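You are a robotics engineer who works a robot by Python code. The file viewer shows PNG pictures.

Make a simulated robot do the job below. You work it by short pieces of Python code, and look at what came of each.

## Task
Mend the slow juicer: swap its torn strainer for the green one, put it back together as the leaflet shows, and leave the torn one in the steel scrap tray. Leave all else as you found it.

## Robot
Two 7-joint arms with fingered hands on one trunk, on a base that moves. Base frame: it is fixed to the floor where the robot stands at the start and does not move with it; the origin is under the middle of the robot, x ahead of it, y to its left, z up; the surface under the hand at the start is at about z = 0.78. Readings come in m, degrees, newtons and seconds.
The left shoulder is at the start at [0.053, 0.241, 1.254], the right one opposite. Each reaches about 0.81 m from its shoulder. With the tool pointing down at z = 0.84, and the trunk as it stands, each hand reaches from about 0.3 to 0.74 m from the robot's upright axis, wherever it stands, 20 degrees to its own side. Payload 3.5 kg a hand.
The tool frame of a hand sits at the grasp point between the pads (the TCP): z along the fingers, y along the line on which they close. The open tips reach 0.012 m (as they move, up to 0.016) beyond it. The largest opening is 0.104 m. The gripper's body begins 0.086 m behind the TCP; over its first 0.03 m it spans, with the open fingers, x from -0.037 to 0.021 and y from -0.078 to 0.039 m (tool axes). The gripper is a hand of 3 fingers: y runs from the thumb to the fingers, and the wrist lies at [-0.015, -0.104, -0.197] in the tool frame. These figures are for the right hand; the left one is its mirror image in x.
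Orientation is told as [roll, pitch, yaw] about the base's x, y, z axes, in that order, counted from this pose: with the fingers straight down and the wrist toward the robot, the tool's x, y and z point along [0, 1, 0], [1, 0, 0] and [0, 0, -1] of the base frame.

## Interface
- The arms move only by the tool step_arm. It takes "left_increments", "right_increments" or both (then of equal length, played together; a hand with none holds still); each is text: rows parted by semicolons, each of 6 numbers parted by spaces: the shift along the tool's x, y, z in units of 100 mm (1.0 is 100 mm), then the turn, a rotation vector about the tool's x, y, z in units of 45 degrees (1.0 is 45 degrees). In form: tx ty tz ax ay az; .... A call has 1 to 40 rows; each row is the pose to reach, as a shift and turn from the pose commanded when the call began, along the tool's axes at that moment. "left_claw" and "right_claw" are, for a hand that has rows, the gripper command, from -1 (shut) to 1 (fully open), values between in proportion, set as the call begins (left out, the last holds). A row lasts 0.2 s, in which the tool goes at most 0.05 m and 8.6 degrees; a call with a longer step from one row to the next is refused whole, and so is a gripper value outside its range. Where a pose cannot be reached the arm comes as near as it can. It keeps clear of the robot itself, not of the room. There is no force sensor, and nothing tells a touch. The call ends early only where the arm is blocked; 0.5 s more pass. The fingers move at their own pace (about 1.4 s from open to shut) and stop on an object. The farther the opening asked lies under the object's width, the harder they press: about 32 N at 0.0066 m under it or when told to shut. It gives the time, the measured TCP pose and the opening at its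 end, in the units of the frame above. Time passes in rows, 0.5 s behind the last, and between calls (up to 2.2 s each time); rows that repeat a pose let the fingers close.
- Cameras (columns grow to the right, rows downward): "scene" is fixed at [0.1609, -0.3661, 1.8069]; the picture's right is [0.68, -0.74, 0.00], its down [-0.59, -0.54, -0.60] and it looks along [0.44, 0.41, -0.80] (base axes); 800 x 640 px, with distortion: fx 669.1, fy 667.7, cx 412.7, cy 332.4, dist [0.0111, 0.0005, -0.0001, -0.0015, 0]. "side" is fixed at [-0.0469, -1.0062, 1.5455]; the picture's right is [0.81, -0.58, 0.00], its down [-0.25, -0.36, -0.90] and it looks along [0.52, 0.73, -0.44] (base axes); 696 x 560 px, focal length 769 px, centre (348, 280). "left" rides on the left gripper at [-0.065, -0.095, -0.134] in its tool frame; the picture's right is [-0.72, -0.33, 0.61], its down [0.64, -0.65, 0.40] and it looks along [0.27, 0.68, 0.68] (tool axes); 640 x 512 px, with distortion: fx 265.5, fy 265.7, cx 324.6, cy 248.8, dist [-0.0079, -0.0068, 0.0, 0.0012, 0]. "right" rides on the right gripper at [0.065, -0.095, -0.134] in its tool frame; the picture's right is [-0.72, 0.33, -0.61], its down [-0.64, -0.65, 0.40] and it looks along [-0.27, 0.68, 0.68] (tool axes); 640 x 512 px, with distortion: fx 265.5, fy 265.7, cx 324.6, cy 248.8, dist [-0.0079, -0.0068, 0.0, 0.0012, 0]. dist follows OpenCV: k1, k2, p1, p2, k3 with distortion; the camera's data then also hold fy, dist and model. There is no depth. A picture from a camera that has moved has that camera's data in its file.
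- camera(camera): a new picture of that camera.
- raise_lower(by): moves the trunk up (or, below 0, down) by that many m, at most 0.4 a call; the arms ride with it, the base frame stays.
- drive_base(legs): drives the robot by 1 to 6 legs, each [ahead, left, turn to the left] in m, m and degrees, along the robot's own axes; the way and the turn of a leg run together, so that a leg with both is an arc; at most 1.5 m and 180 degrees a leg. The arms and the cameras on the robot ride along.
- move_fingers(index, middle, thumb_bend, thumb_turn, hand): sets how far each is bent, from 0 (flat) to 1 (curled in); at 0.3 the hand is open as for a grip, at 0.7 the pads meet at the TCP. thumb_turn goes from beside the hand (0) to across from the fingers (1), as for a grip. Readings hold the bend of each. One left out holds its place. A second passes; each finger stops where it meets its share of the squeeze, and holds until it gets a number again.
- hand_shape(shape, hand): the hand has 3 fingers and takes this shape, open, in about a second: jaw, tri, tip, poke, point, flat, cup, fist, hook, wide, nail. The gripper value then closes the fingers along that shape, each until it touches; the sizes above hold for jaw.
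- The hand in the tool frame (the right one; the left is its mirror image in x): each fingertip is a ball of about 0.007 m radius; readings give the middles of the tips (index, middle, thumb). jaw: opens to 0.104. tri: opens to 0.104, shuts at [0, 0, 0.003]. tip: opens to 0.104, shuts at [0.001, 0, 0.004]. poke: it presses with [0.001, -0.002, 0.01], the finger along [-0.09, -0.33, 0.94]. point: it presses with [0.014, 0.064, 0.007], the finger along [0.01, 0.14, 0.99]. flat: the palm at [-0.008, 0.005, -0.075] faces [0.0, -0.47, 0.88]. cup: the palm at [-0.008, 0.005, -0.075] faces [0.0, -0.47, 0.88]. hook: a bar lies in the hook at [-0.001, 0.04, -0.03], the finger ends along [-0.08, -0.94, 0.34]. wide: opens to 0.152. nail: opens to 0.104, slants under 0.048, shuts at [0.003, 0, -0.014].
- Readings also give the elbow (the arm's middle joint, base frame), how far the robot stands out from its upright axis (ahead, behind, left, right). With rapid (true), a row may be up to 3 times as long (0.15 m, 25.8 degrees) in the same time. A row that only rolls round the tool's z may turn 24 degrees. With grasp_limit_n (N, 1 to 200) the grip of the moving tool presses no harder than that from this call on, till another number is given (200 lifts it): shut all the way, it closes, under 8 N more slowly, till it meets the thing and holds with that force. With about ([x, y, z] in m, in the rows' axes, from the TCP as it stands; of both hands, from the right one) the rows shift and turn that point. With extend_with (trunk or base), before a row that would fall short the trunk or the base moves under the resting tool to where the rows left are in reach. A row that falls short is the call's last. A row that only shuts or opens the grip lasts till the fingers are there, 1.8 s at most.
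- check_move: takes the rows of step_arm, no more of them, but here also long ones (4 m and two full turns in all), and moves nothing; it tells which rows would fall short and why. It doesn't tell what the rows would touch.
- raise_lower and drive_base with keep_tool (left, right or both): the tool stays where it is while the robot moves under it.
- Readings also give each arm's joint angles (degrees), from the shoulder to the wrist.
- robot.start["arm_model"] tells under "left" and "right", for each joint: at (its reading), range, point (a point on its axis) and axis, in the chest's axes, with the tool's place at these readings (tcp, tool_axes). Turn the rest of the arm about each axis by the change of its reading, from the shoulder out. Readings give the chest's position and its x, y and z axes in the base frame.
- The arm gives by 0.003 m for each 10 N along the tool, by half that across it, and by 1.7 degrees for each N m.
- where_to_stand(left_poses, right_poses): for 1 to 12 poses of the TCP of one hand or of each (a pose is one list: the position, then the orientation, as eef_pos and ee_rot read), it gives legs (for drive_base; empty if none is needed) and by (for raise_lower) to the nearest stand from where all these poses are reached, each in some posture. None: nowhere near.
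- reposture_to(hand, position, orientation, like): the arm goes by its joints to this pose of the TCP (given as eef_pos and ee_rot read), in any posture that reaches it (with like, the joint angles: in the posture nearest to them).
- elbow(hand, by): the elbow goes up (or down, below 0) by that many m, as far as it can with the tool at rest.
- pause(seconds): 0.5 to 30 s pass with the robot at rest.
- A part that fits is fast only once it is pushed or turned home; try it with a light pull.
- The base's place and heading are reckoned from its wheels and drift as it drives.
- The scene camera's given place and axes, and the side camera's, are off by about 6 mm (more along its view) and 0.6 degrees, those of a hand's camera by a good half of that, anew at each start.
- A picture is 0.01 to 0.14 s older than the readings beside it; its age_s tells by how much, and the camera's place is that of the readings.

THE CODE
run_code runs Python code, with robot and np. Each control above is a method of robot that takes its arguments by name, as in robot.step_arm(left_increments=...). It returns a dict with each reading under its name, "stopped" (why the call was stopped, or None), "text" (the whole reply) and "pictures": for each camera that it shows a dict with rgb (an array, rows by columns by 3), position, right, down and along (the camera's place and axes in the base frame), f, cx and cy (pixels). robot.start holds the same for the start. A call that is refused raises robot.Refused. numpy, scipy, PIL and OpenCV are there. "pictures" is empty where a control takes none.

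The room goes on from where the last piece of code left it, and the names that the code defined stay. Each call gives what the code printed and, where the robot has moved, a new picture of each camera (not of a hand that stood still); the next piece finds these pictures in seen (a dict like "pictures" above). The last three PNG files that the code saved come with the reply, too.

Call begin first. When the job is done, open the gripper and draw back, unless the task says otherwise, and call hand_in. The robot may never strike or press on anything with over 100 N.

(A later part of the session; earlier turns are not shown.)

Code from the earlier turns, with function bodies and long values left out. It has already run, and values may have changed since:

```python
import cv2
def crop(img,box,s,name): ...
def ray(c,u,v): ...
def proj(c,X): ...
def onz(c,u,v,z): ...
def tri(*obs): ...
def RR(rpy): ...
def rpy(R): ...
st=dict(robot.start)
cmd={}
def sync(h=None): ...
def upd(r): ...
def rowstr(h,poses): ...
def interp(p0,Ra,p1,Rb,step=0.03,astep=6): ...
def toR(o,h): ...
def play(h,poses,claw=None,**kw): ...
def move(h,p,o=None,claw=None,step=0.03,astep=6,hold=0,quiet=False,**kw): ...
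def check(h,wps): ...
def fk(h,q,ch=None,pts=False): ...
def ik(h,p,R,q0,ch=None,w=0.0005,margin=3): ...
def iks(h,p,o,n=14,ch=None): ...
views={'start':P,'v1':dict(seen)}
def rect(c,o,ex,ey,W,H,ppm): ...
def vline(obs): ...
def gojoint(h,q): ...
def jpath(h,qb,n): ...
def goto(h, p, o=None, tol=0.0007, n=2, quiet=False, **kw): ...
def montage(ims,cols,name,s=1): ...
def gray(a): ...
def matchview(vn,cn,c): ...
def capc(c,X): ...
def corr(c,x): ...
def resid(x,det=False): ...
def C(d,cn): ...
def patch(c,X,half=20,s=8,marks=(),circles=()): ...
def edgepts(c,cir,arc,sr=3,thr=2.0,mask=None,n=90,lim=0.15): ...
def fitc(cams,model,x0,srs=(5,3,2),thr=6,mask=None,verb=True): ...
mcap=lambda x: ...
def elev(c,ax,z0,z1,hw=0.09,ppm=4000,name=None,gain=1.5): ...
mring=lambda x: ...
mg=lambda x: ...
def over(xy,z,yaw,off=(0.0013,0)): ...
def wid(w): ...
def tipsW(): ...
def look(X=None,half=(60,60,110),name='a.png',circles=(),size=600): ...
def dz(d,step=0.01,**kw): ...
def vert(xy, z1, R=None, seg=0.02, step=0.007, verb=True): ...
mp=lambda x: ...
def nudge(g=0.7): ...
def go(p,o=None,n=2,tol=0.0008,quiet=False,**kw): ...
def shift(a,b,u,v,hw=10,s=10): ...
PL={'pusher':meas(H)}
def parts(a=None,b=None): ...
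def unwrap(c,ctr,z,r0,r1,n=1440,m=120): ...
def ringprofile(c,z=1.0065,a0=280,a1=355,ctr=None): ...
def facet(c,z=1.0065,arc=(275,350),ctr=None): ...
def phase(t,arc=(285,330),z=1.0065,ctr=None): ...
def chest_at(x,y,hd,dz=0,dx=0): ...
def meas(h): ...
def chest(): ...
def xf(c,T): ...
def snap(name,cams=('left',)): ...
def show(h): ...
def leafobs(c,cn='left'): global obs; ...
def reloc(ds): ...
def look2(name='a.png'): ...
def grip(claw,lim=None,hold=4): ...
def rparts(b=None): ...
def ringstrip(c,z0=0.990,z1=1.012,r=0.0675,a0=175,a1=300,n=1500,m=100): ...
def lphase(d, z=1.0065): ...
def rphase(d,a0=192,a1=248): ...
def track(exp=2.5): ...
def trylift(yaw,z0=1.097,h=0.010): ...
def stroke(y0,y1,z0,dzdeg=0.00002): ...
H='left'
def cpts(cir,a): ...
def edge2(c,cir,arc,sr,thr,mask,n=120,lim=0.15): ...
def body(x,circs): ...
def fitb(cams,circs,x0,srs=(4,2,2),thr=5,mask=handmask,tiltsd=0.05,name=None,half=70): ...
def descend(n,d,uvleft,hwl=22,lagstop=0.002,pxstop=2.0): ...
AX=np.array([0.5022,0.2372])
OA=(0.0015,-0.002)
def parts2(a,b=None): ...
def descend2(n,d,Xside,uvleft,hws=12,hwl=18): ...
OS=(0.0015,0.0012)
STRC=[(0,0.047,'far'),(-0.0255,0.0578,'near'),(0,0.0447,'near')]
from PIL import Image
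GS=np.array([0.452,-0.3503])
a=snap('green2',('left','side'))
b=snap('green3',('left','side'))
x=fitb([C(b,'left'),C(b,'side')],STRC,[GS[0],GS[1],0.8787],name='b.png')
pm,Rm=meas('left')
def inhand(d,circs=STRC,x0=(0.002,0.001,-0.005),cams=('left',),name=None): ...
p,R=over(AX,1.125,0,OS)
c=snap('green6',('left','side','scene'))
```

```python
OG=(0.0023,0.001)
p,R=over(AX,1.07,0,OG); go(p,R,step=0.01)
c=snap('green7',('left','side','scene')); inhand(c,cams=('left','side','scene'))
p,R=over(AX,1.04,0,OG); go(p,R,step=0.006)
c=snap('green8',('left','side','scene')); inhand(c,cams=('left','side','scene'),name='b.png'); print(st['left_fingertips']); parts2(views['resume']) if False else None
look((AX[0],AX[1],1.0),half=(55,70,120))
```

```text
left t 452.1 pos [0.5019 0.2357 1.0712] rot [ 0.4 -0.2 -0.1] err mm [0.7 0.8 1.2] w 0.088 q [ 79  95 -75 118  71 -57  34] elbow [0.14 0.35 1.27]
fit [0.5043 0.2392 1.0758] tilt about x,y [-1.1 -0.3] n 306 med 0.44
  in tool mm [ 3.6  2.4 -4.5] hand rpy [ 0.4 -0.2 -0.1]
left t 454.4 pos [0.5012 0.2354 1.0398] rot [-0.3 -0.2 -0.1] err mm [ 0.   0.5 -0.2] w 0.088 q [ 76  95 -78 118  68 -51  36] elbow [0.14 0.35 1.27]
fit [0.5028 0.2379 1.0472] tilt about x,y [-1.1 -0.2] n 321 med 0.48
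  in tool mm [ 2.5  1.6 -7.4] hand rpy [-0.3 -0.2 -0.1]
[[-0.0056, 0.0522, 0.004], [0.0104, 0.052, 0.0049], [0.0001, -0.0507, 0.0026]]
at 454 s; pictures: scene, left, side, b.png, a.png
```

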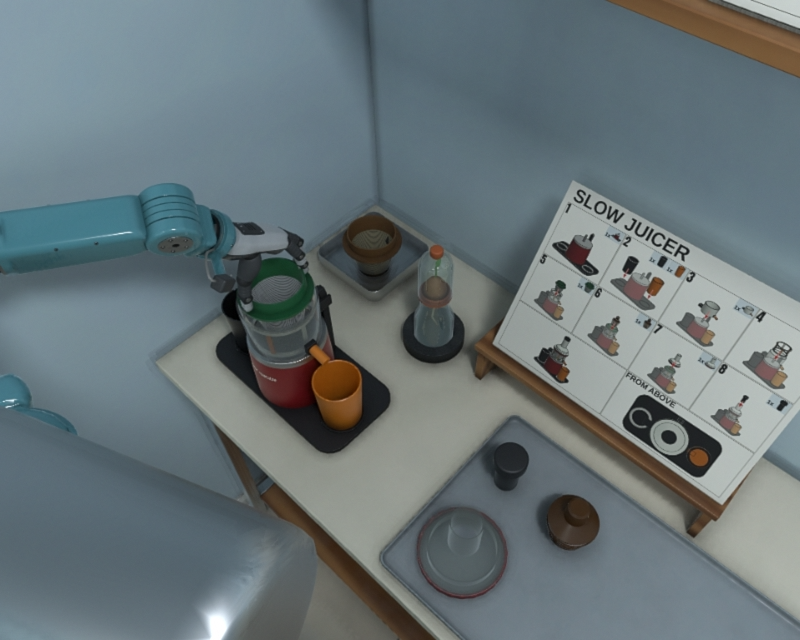

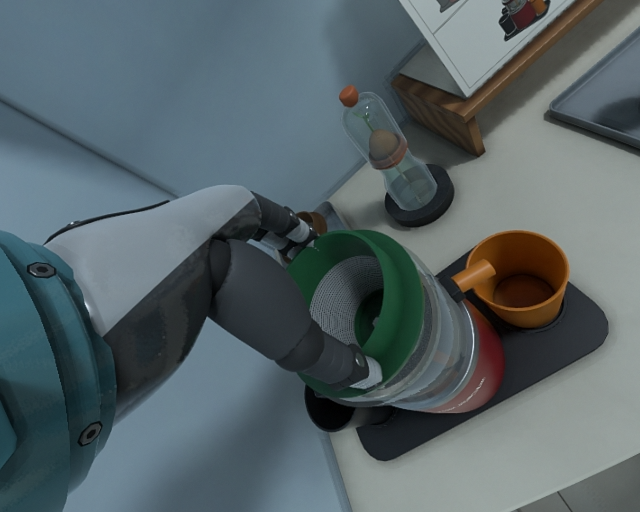

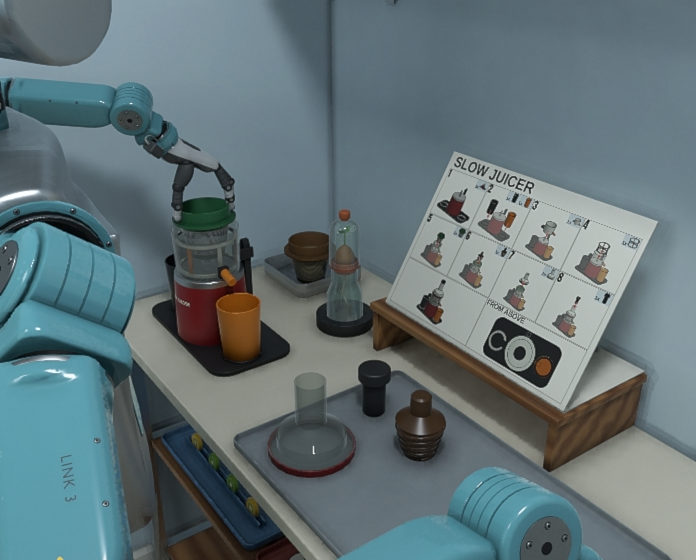

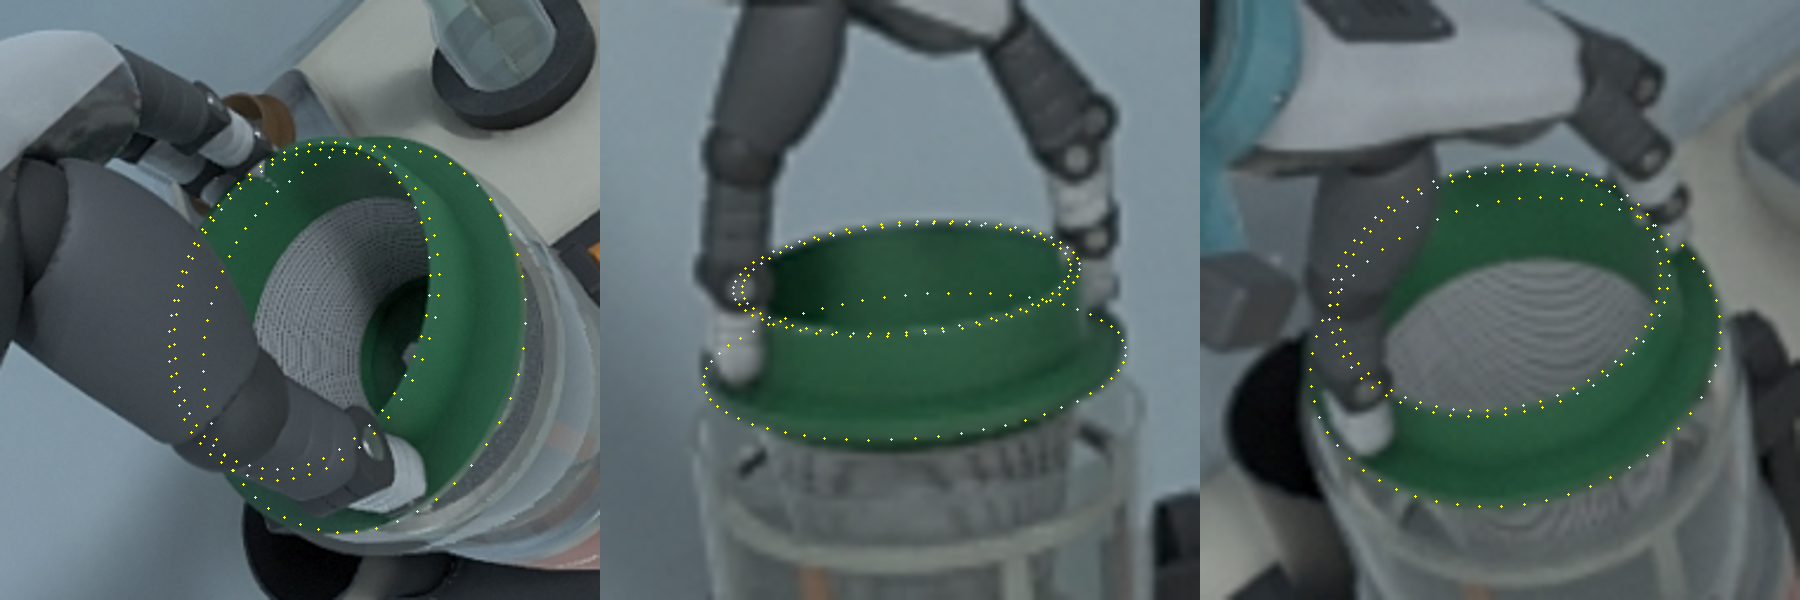

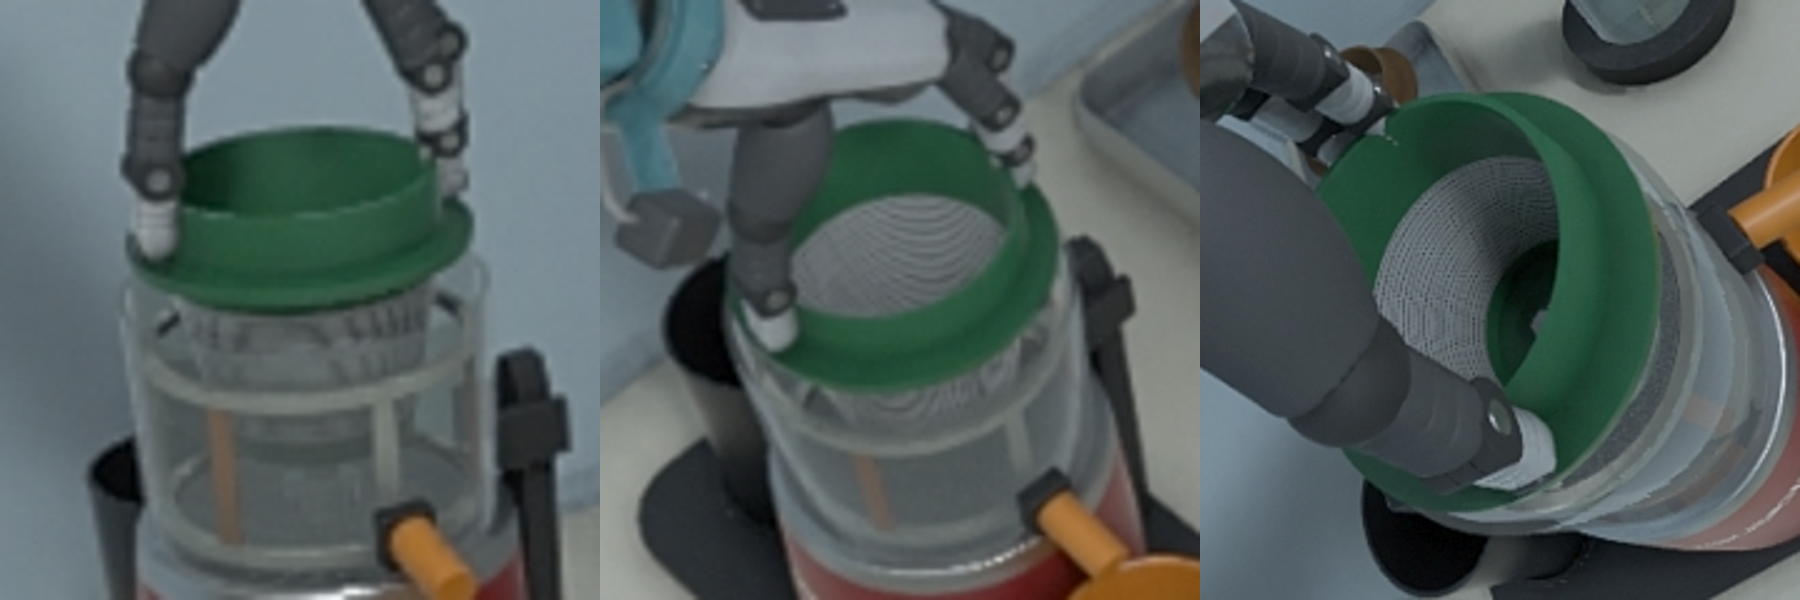

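```python
p,R=over(AX+np.array([-0.0004,-0.0005]),1.030,0,OG); go(p,R,step=0.004)
c=snap('green9',('left','side','scene')); inhand(c,cams=('left','side','scene'))
def stepdown(n,d,circs=STRC,x0=(0.0025,0.001,-0.006),lagstop=0.0025,zstop=None):
    e0=meas(H)[0][2]-cmd[H][0][2]
    for i in range(n):
        r=move(H,cmd[H][0]-[0,0,d],quiet=True,step=0.003); c=snap('tmp',('left','side','scene'))
        p,R=meas(H); lag=p[2]-cmd[H][0][2]-e0
        print('cmd z %.4f'%cmd[H][0][2],p,'lag %.1f'%(lag*1000),np.round(np.array(st['left_fingertips'])[:,:2].ravel()*1000,1))
        x,o=inhand(c,circs,x0,cams=('left','side','scene'))
        if r['stopped'] or lag>lagstop or (zstop and x[2]<zstop): break
    return c
c=stepdown(6,0.002,zstop=1.021)
look((AX[0],AX[1],1.0),half=(55,70,120))
```

```text
left t 456.5 pos [0.5012 0.2358 1.0294] rot [ 0.4 -0.3 -0.1] err mm [ 0.4  1.4 -0.6] w 0.088 q [ 75  94 -78 118  65 -50  37] elbow [0.14 0.35 1.27]
fit [0.5032 0.2387 1.0365] tilt about x,y [-0.8 -1.1] n 326 med 0.41
  in tool mm [ 3.   2.1 -7.1] hand rpy [ 0.4 -0.3 -0.1]
cmd z 1.0280 [0.501  0.2367 1.0283] lag 0.9 [ -5.6  52.2  10.4  52.    0.1 -50.7]
fit [0.5027 0.2375 1.0358] tilt about x,y [-0.8 -0.9] n 307 med 0.28
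  in tool mm [ 0.9  1.7 -7.5] hand rpy [ 0.4 -0.3 -0.1]
cmd z 1.0260 [0.5016 0.2366 1.026 ] lag 0.6 [ -5.6  52.2  10.4  52.    0.1 -50.7]
fit [0.5038 0.2385 1.0331] tilt about x,y [-1.1 -1. ] n 319 med 0.44
  in tool mm [ 2.   2.2 -7. ] hand rpy [ 0.4 -0.3 -0.1]
cmd z 1.0240 [0.502  0.235  1.0238] lag 0.4 [ -5.6  52.2  10.4  52.    0.1 -50.7]
fit [0.5033 0.2397 1.0297] tilt about x,y [-0.5 -1. ] n 331 med 0.45
  in tool mm [ 4.7  1.3 -5.9] hand rpy [ 0.4 -0.2 -0.1]
cmd z 1.0220 [0.5017 0.2346 1.0223] lag 0.9 [ -5.6  52.2  10.4  52.    0.1 -50.7]
fit [0.5029 0.2385 1.0286] tilt about x,y [-1.2  0.1] n 328 med 0.32
  in tool mm [ 4.   1.3 -6.3] hand rpy [ 0.4 -0.2  0. ]
cmd z 1.0200 [0.5014 0.2358 1.0184] lag -1.0 [ -5.6  52.2  10.4  52.    0.1 -50.7]
fit [0.5035 0.2392 1.0265] tilt about x,y [-1.5 -1. ] n 340 med 0.48
  in tool mm [ 3.4  2.1 -8. ] hand rpy [ 0.4 -0.2 -0.1]
cmd z 1.0180 [0.501  0.2344 1.0184] lag 1.0 [ -5.6  52.2  10.4  52.    0.1 -50.7]
fit [0.5037 0.2388 1.0252] tilt about x,y [-1.3 -0.3] n 301 med 0.41
  in tool mm [ 4.4  2.7 -6.7] hand rpy [ 0.4 -0.3 -0.1]
at 459 s; pictures: scene, left, side, a.png
```

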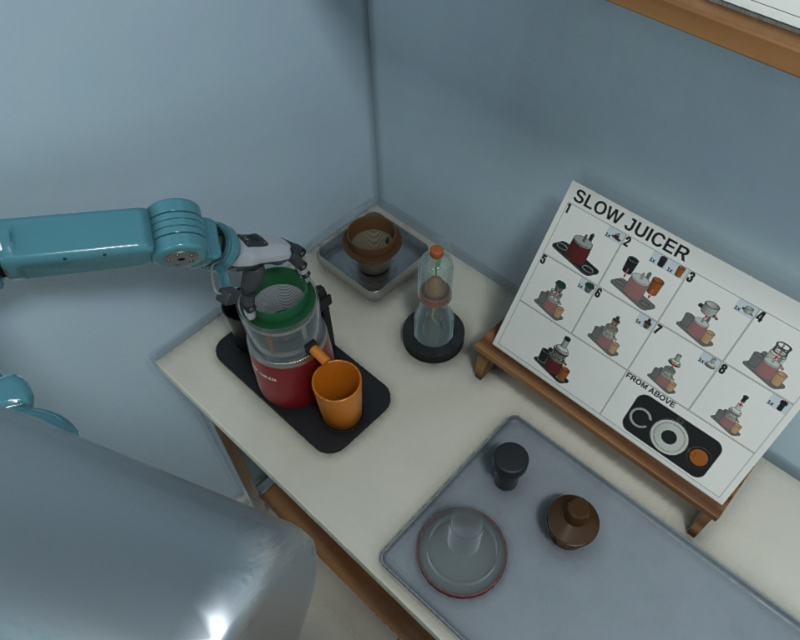

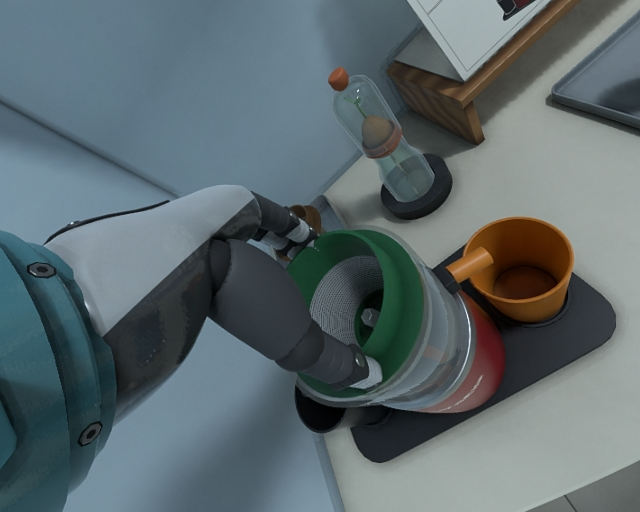

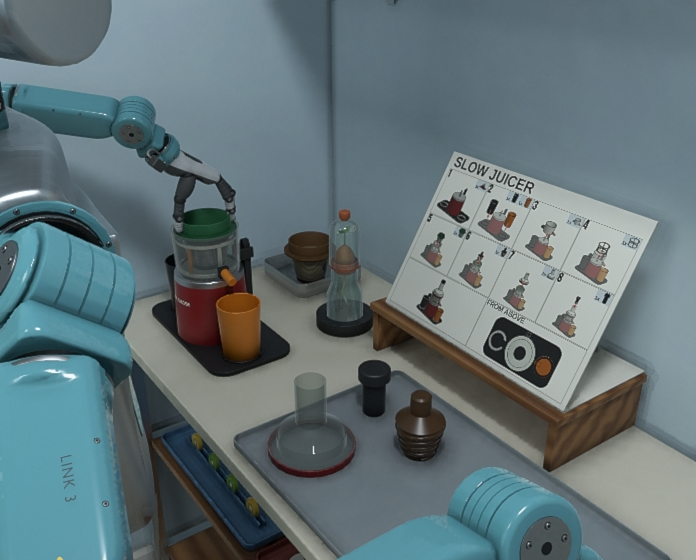

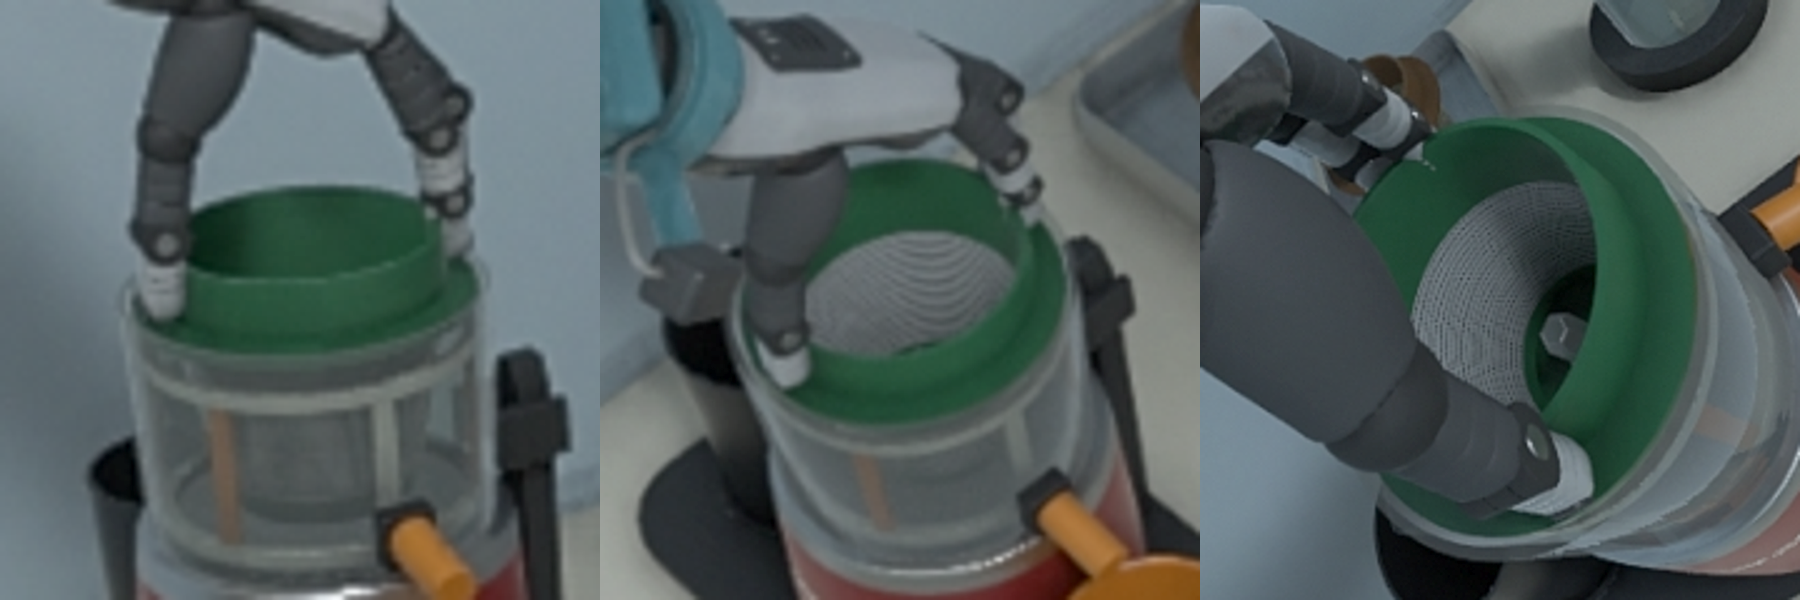

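```python
c=stepdown(4,0.0015,lagstop=0.0025)
look((AX[0],AX[1],1.0),half=(55,70,120))
```

```text
cmd z 1.0165 [0.5014 0.2348 1.0171] lag 0.2 [ -5.6  52.2  10.4  52.    0.1 -50.7]
fit [0.5031 0.2388 1.0229] tilt about x,y [-1.  -1.1] n 297 med 0.46
  in tool mm [ 4.1  1.7 -5.8] hand rpy [ 0.4 -0.3 -0.1]
cmd z 1.0150 [0.5005 0.2345 1.0144] lag -1.0 [ -5.6  52.2  10.4  52.    0.1 -50.7]
fit [0.5016 0.2369 1.0218] tilt about x,y [-1.  -0.8] n 295 med 0.48
  in tool mm [ 2.5  1.1 -7.4] hand rpy [ 0.4 -0.2 -0.1]
cmd z 1.0135 [0.501  0.2361 1.0131] lag -0.8 [ -5.6  52.2  11.1  53.2   0.1 -50.7]
fit [0.5025 0.2379 1.0203] tilt about x,y [-0.9 -0.6] n 291 med 0.31
  in tool mm [ 1.9  1.5 -7.2] hand rpy [ 0.4 -0.2 -0.1]
cmd z 1.0120 [0.5011 0.2359 1.0126] lag 0.2 [ -5.6  52.2  11.1  53.2   0.1 -50.7]
fit [0.5026 0.238  1.0196] tilt about x,y [-0.3 -1.2] n 312 med 0.45
  in tool mm [ 2.2  1.6 -7. ] hand rpy [ 0.4 -0.3 -0.1]
at 462 s; pictures: scene, left, side, a.png
```

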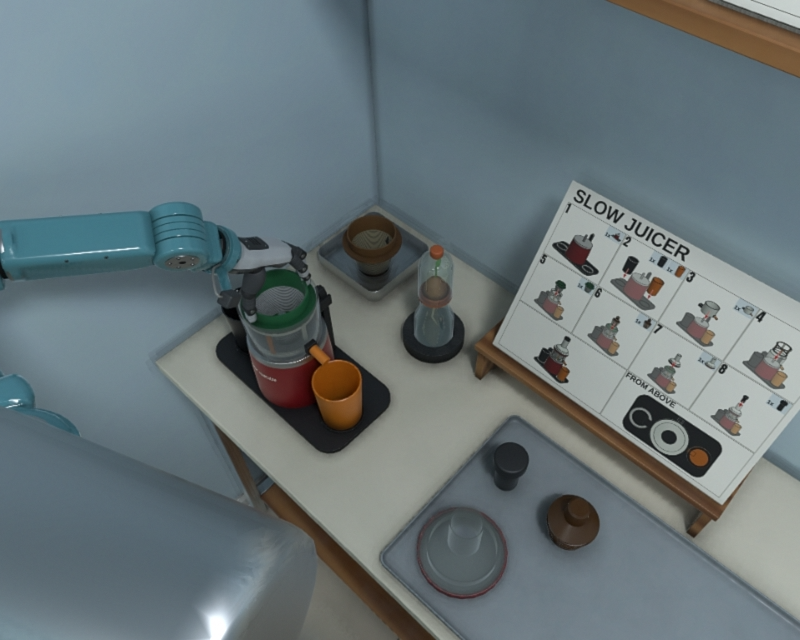

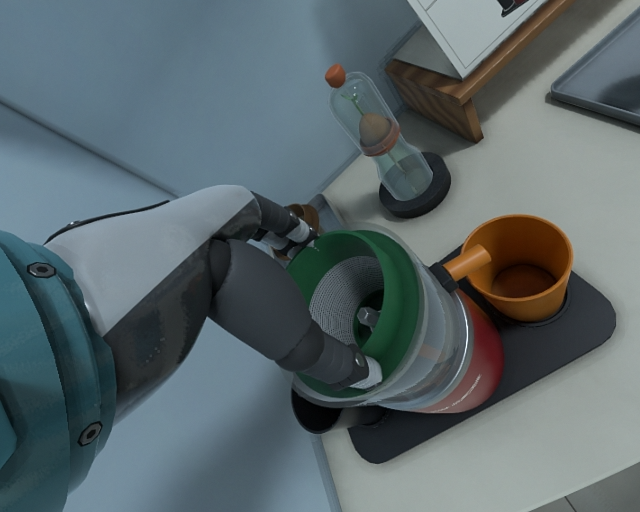

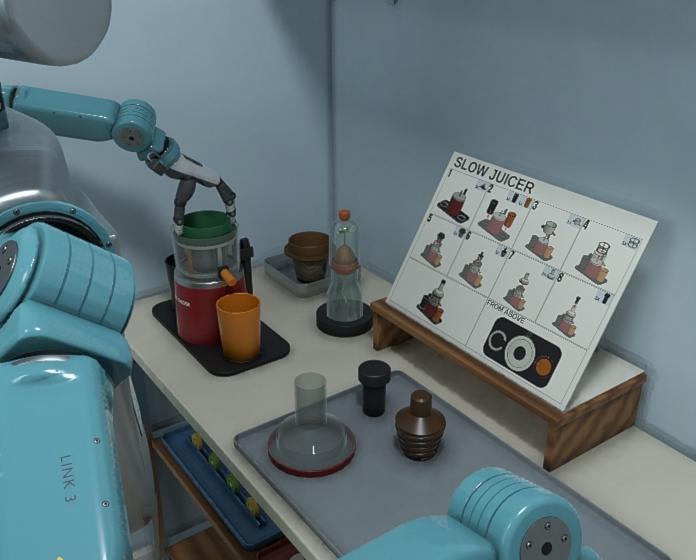

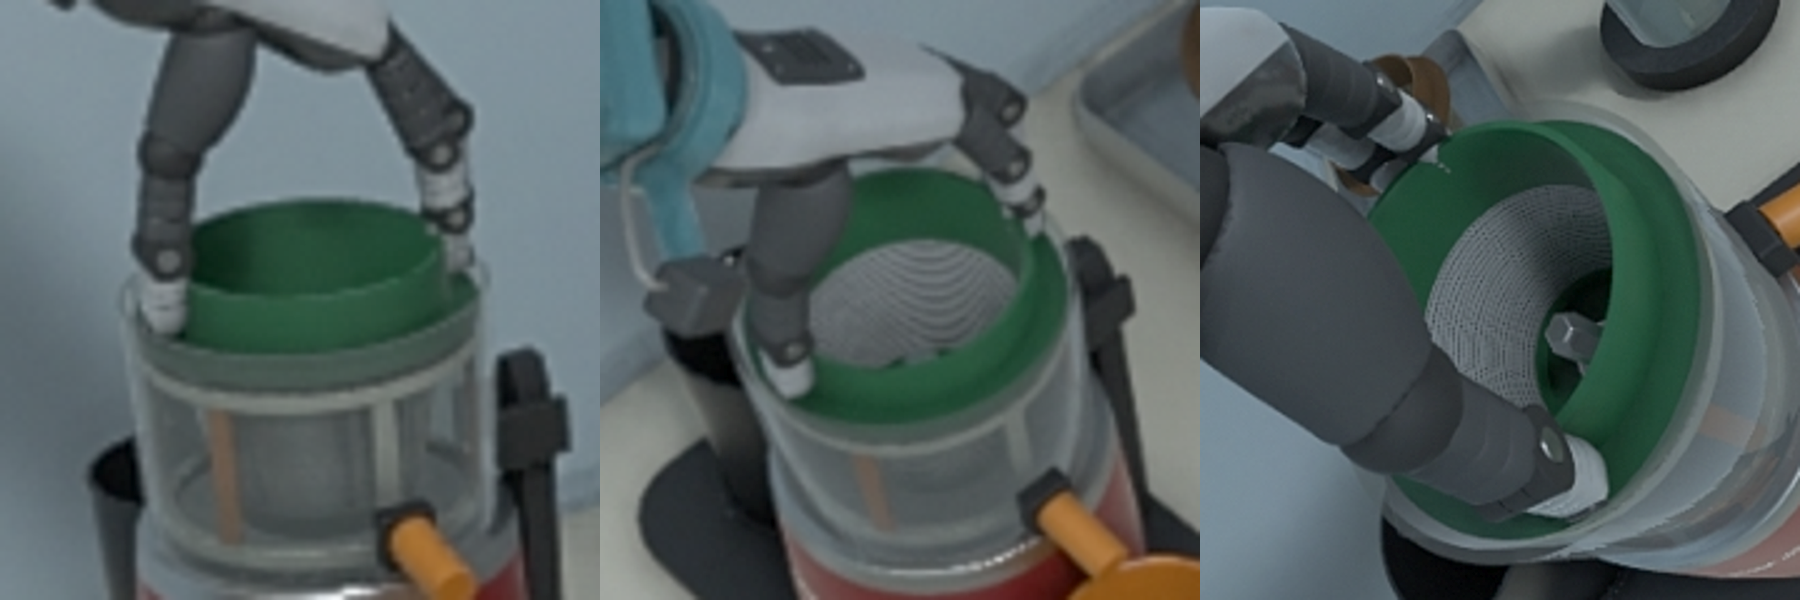

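```python
move(H,cmd[H][0]+[0,0,0.001],quiet=True)
grip(1,None,3)
move(H,cmd[H][0]+[0,0,0.03],step=0.008)
move(H,cmd[H][0]+[0,0,0.06],step=0.02)
d=snap('green_seated',('left','side','scene'))
x=fitb([C(d,c) for c in('left','side','scene')],STRC,[AX[0],AX[1],1.0205],name='b.png')
o=views['str0']; print(o.keys(), o['pose'][0])
x=fitb([C(o,c) for c in('left','side','scene') if c in o],STRC,[AX[0],AX[1],1.0205])
X=(AX[0],AX[1],0.98)
ims=[cv2.resize(patch(C(t,cn),X,hf,5),(450,450),interpolation=cv2.INTER_CUBIC) for cn,hf in(('side',55),('scene',65)) for t in (o,d) if cn in t]
Image.fromarray((255*(np.hstack(ims)/255.)**0.8).astype(np.uint8)).save('a.png')
```

```text
left w 0.1021 [[-0.0075, 0.0588, 0.0031], [0.0111, 0.0623, 0.004], [-0.0001, -0.0612, 0.0011]] [0.5007 0.2355 1.0144] [ 0.2 -0.4  0.3]
left t 467.4 pos [0.5001 0.2343 1.0427] rot [ 0.1 -0.1  0. ] err mm [-0.7 -0.1 -0.3] w 0.0966 q [ 75  95 -76 118  68 -52  36] elbow [0.14 0.35 1.27]
left t 468.7 pos [0.5037 0.2355 1.1026] rot [ 0.1 -0.2  0.1] err mm [ 2.9  1.1 -0.4] w 0.0966 q [ 79  95 -68 118  75 -62  31] elbow [0.14 0.35 1.28]
fit [0.5055 0.2396 1.0171] tilt about x,y [ 2.9 -1.9] n 391 med 0.46
dict_keys(['left', 'scene', 'side', 'pose', 'tips']) [0.5043 0.2363 1.0192]
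fit [0.5027 0.2393 1.0174] tilt about x,y [ 1.7 -3. ] n 309 med 0.47
at 469 s; pictures: scene, left, side, b.png, a.png
```

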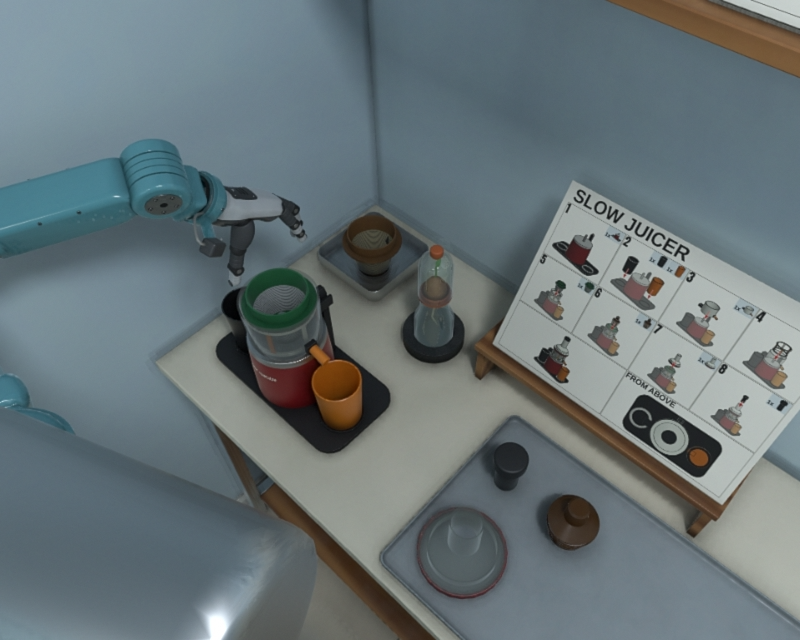

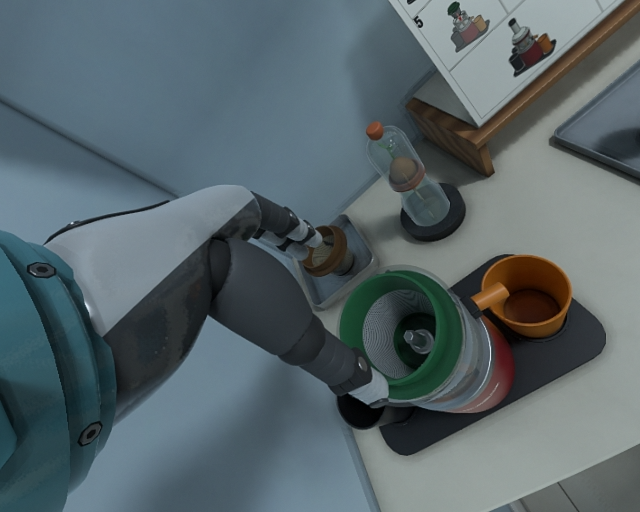

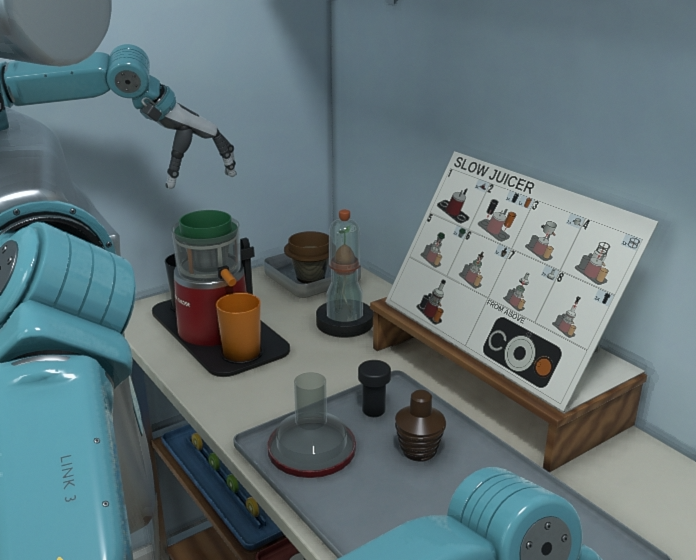

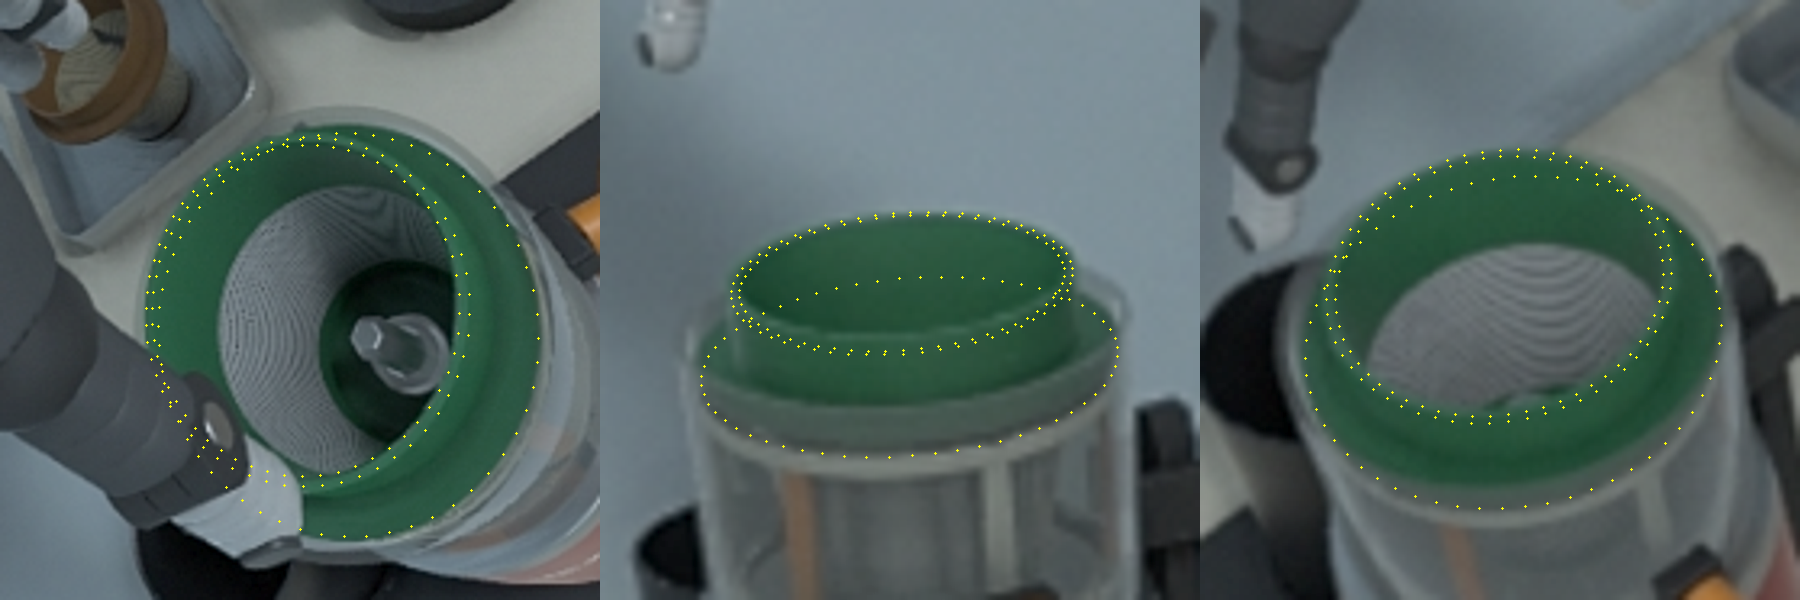

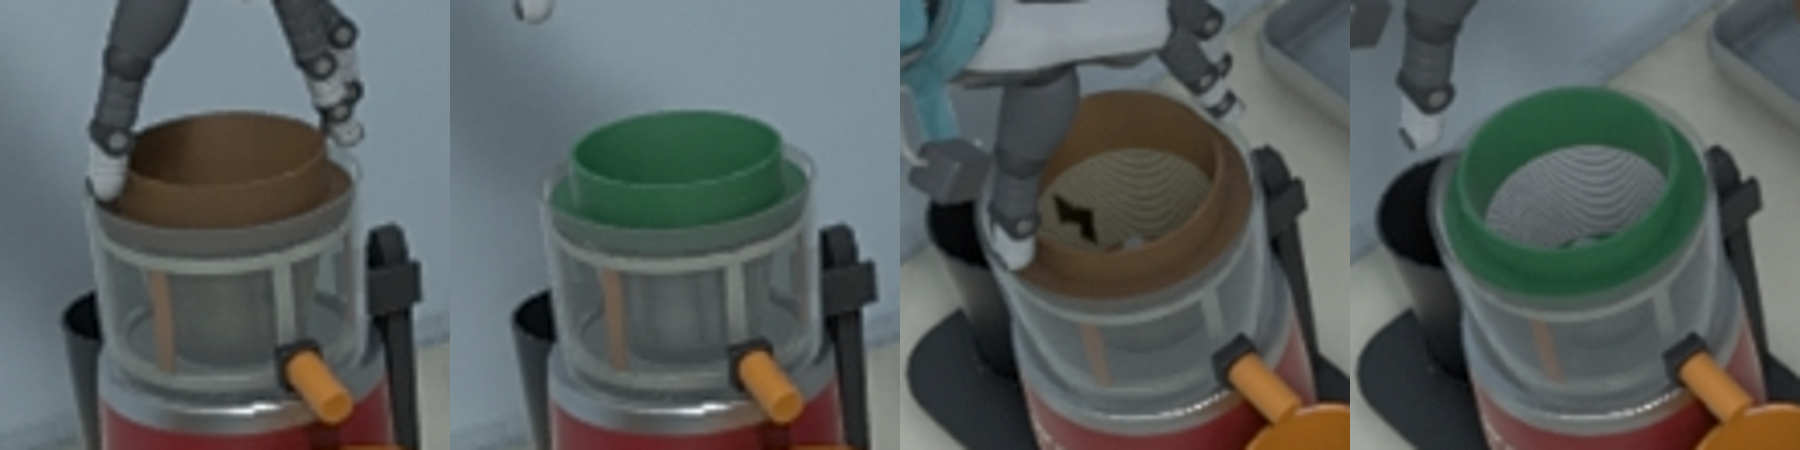

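```python
def prof(t,cn,u0,u1,v0,v1,ch=2):
    return t[cn]['rgb'][v0:v1,u0:u1,ch].astype(float).mean(1)
def edgepos(p,v0):
    a,b_=p[:2].mean(),p[-2:].mean(); f=(p-b_)/(a-b_); return v0+f.sum()-0.5
for nm in ['aug0','aug_held','str0','green_seated']:
    t=views[nm]
    out=[]
    for cn,cols,(v0,v1) in (('side',[(198,202),(203,207),(208,212),(213,217)],(205,216)),('scene',[(270,274),(277,281),(284,288)],(263,275))):
        if cn not in t: continue
        out.append((cn,[round(edgepos(prof(t,cn,u0,u1,v0,v1),v0),2) for u0,u1 in cols]))
    print(nm,out)
ims=[]
for cn,box in(('side',(168,200,248,260)),('scene',(235,260,325,340))):
    row=[np.array(Image.fromarray(views[nm][cn]['rgb']).crop(box).resize((900,int(900*(box[3]-box[1])/(box[2]-box[0]))),Image.BICUBIC)) for nm in('str0','green_seated')]
    ims.append(np.hstack(row))
Image.fromarray((255*(np.vstack(ims)/255.)**0.75).astype(np.uint8)).save('a.png')
print([k for k in views])
```

```text
aug0 [('side', [np.float64(208.34), np.float64(208.93), np.float64(208.07), np.float64(211.14)]), ('scene', [np.float64(269.23), np.float64(268.59), np.float64(266.08)])]
aug_held [('side', [np.float64(210.68), np.float64(210.12), np.float64(210.07), np.float64(210.39)]), ('scene', [np.float64(258.84), np.float64(277.67), np.float64(259.34)])]
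str0 [('side', [np.float64(210.55), np.float64(210.05), np.float64(210.01), np.float64(210.37)]), ('scene', [np.float64(269.08), np.float64(268.59), np.float64(268.29)])]
green_seated [('side', [np.float64(210.26), np.float64(209.93), np.float64(209.77), np.float64(210.02)]), ('scene', [np.float64(268.8), np.float64(267.88), np.float64(267.86)])]
['start', 'v1', 'v2', 'v3', 'v4', 'v5', 'v6', 'c0', 'c1', 'c2', 'c3', 'c4', 'c5', 'c6', 'c7', 'c8', 'c9', 'half', 'tmp', 'pusher_held', 'pusher_down', 'lid_top', 'lid_seated', 'lid_up1', 'lid_seated2', 'pull0', 'u0', 't0', 't1', 'open_close', 'open_close2', 'lid_down', 'aug0', 'aug_inhand0', 'aug_held', 'aug_placed', 'aug_down', 'tray0', 'str0', 'str_grip', 'brown_held', 'tray_done', 'resume', 'green0', 'green1', 'green2', 'green3', 'green4', 'green5', 'green6', 'green7', 'green8', 'green9', 'green_seated']
at 469 s; pictures: a.png
```

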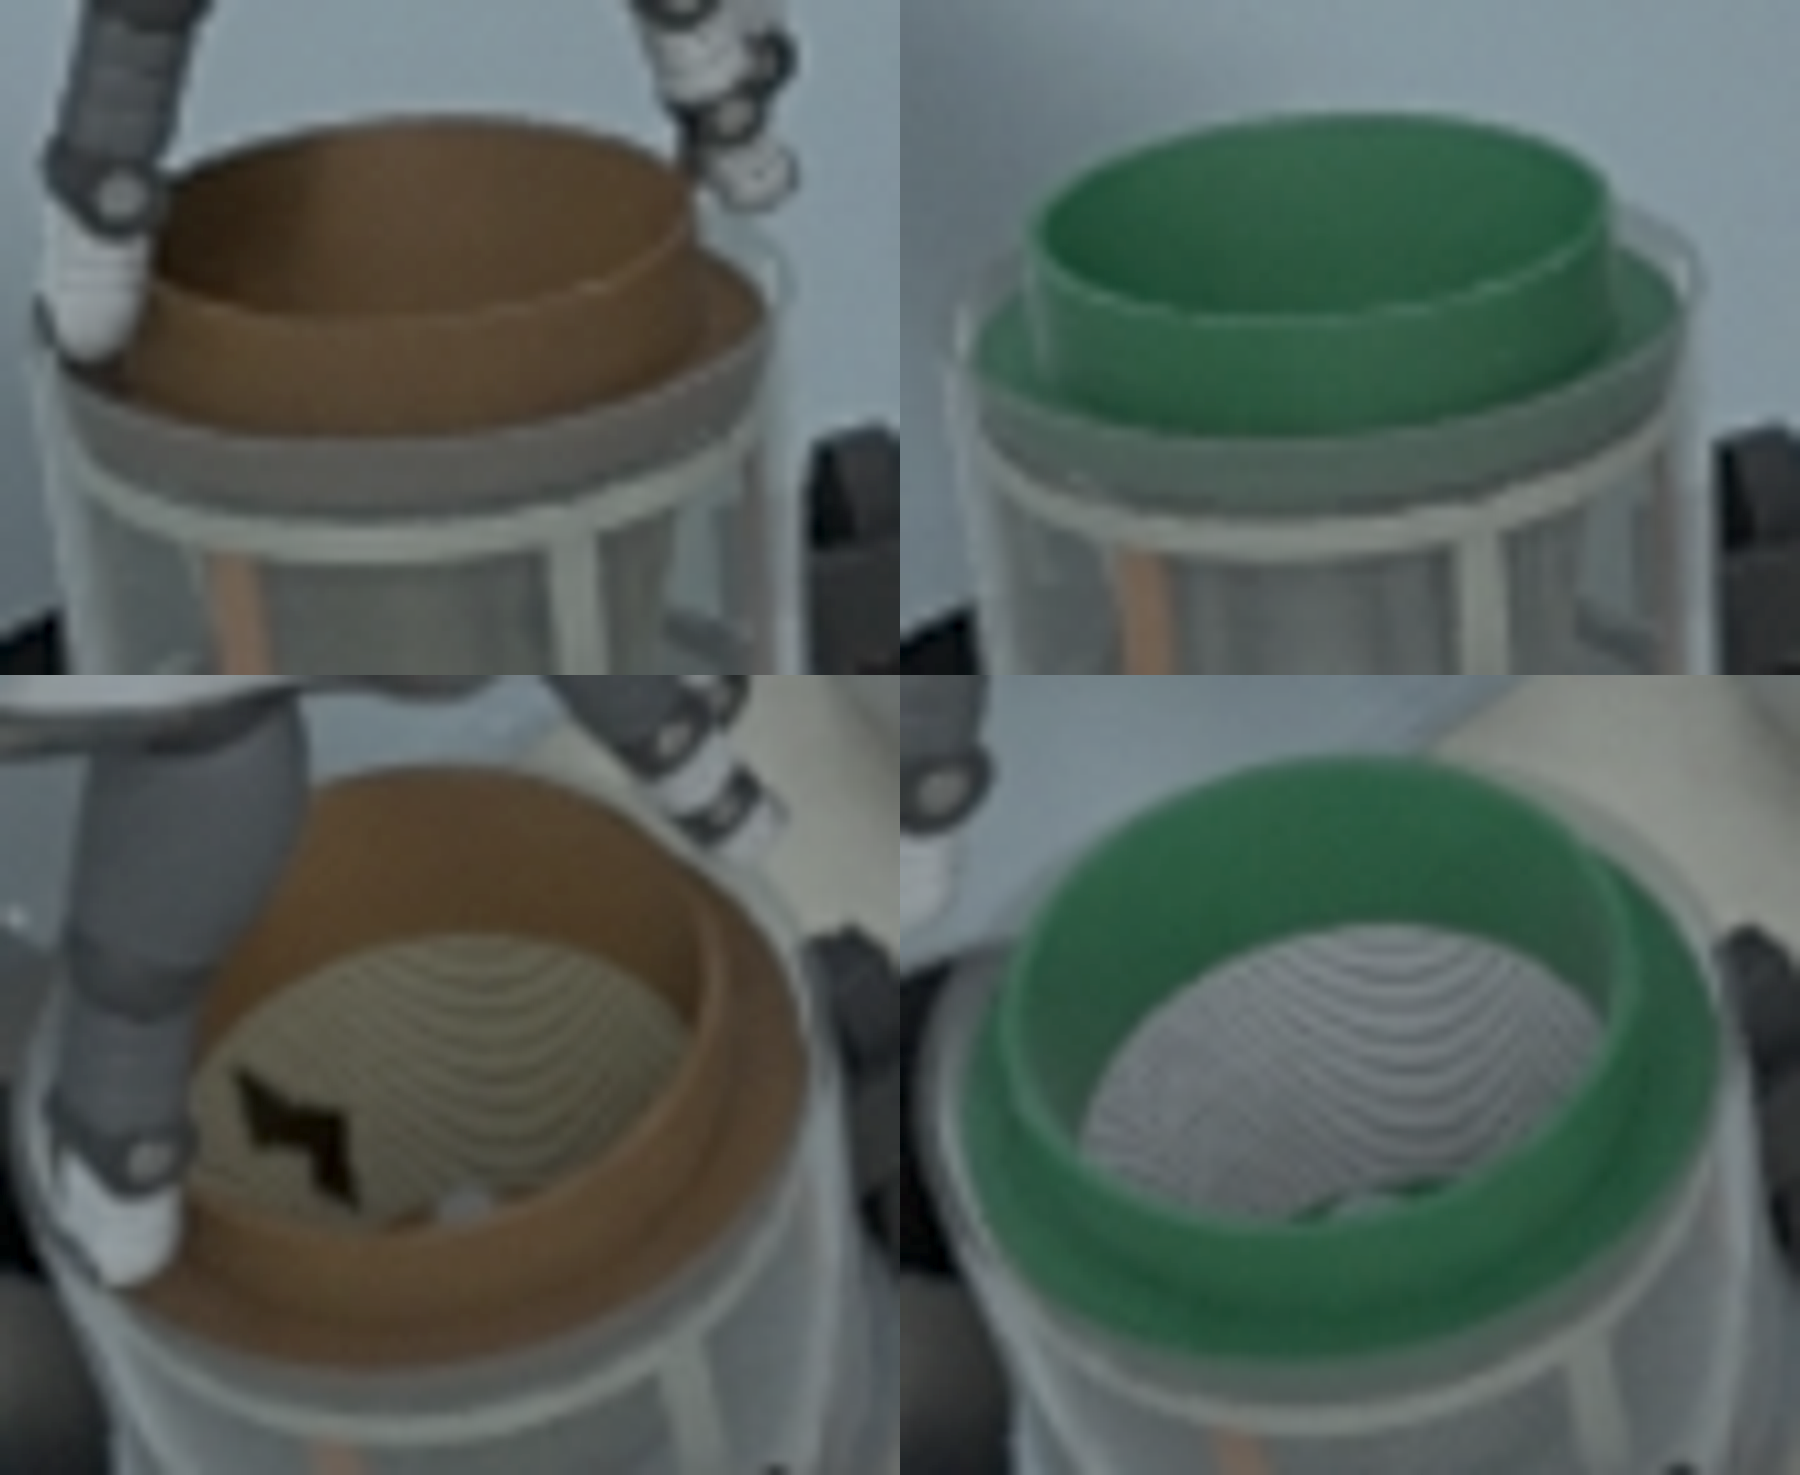

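```python
move('left',(0.50,0.2,1.15),(0,0,-5),claw=wid(0.05))
move('left',(0.52,-0.05,1.12),(0,0,-25))
pa,Ra=PL['auger']; print(pa,rpy(Ra))
AG=(pa+Ra@np.array([OA[0],OA[1],0]))[:2]; print(AG)
p,R=over(AG,1.0,-30,OA); go(p,R)
p,R=over(AG,0.915,-30,OA); go(p,R,step=0.02)
d=snap('aug1',('left','side','scene'))
KN=[(0,0.0155,'far')]
zt=0.8768+0.012
look((AG[0],AG[1],0.87),half=(50,55,80),circles=[(AG[0],AG[1],zt,0.0155)] if False else ())
```

```text
left t 472.1 pos [0.5014 0.202  1.1506] rot [ 0.2 -0.2 -4.7] err mm [1.4 2.  0.6] w 0.0584 q [ 83  91 -62 119  80 -72  30] elbow [0.16 0.35 1.28]
left t 474.5 pos [ 0.521  -0.0486  1.1207] rot [  0.6   0.2 -24.7] err mm [1.  1.4 0.7] w 0.0495 q [ 88  52 -70 123  66 -80  48] elbow [0.33 0.25 1.24]
[ 0.5917 -0.2894  0.8768] [  0.1     0.2   -29.892]
[ 0.5907 -0.2871]
left t 477.8 pos [ 0.592  -0.2887  1.0004] rot [  0.1   0.2 -29.9] err mm [0.3 0.7 0.4] w 0.0495 q [ 81   6 -82  78  48 -67  49] elbow [0.41 0.04 1.19]
left t 479.9 pos [ 0.5919 -0.2894  0.9143] rot [ -0.   -0.2 -29.9] err mm [ 0.2  0.  -0.7] w 0.0495 q [ 72   5 -87  71  40 -57  50] elbow [0.39 0.03 1.15]
at 480 s; pictures: scene, left, side, a.png
```

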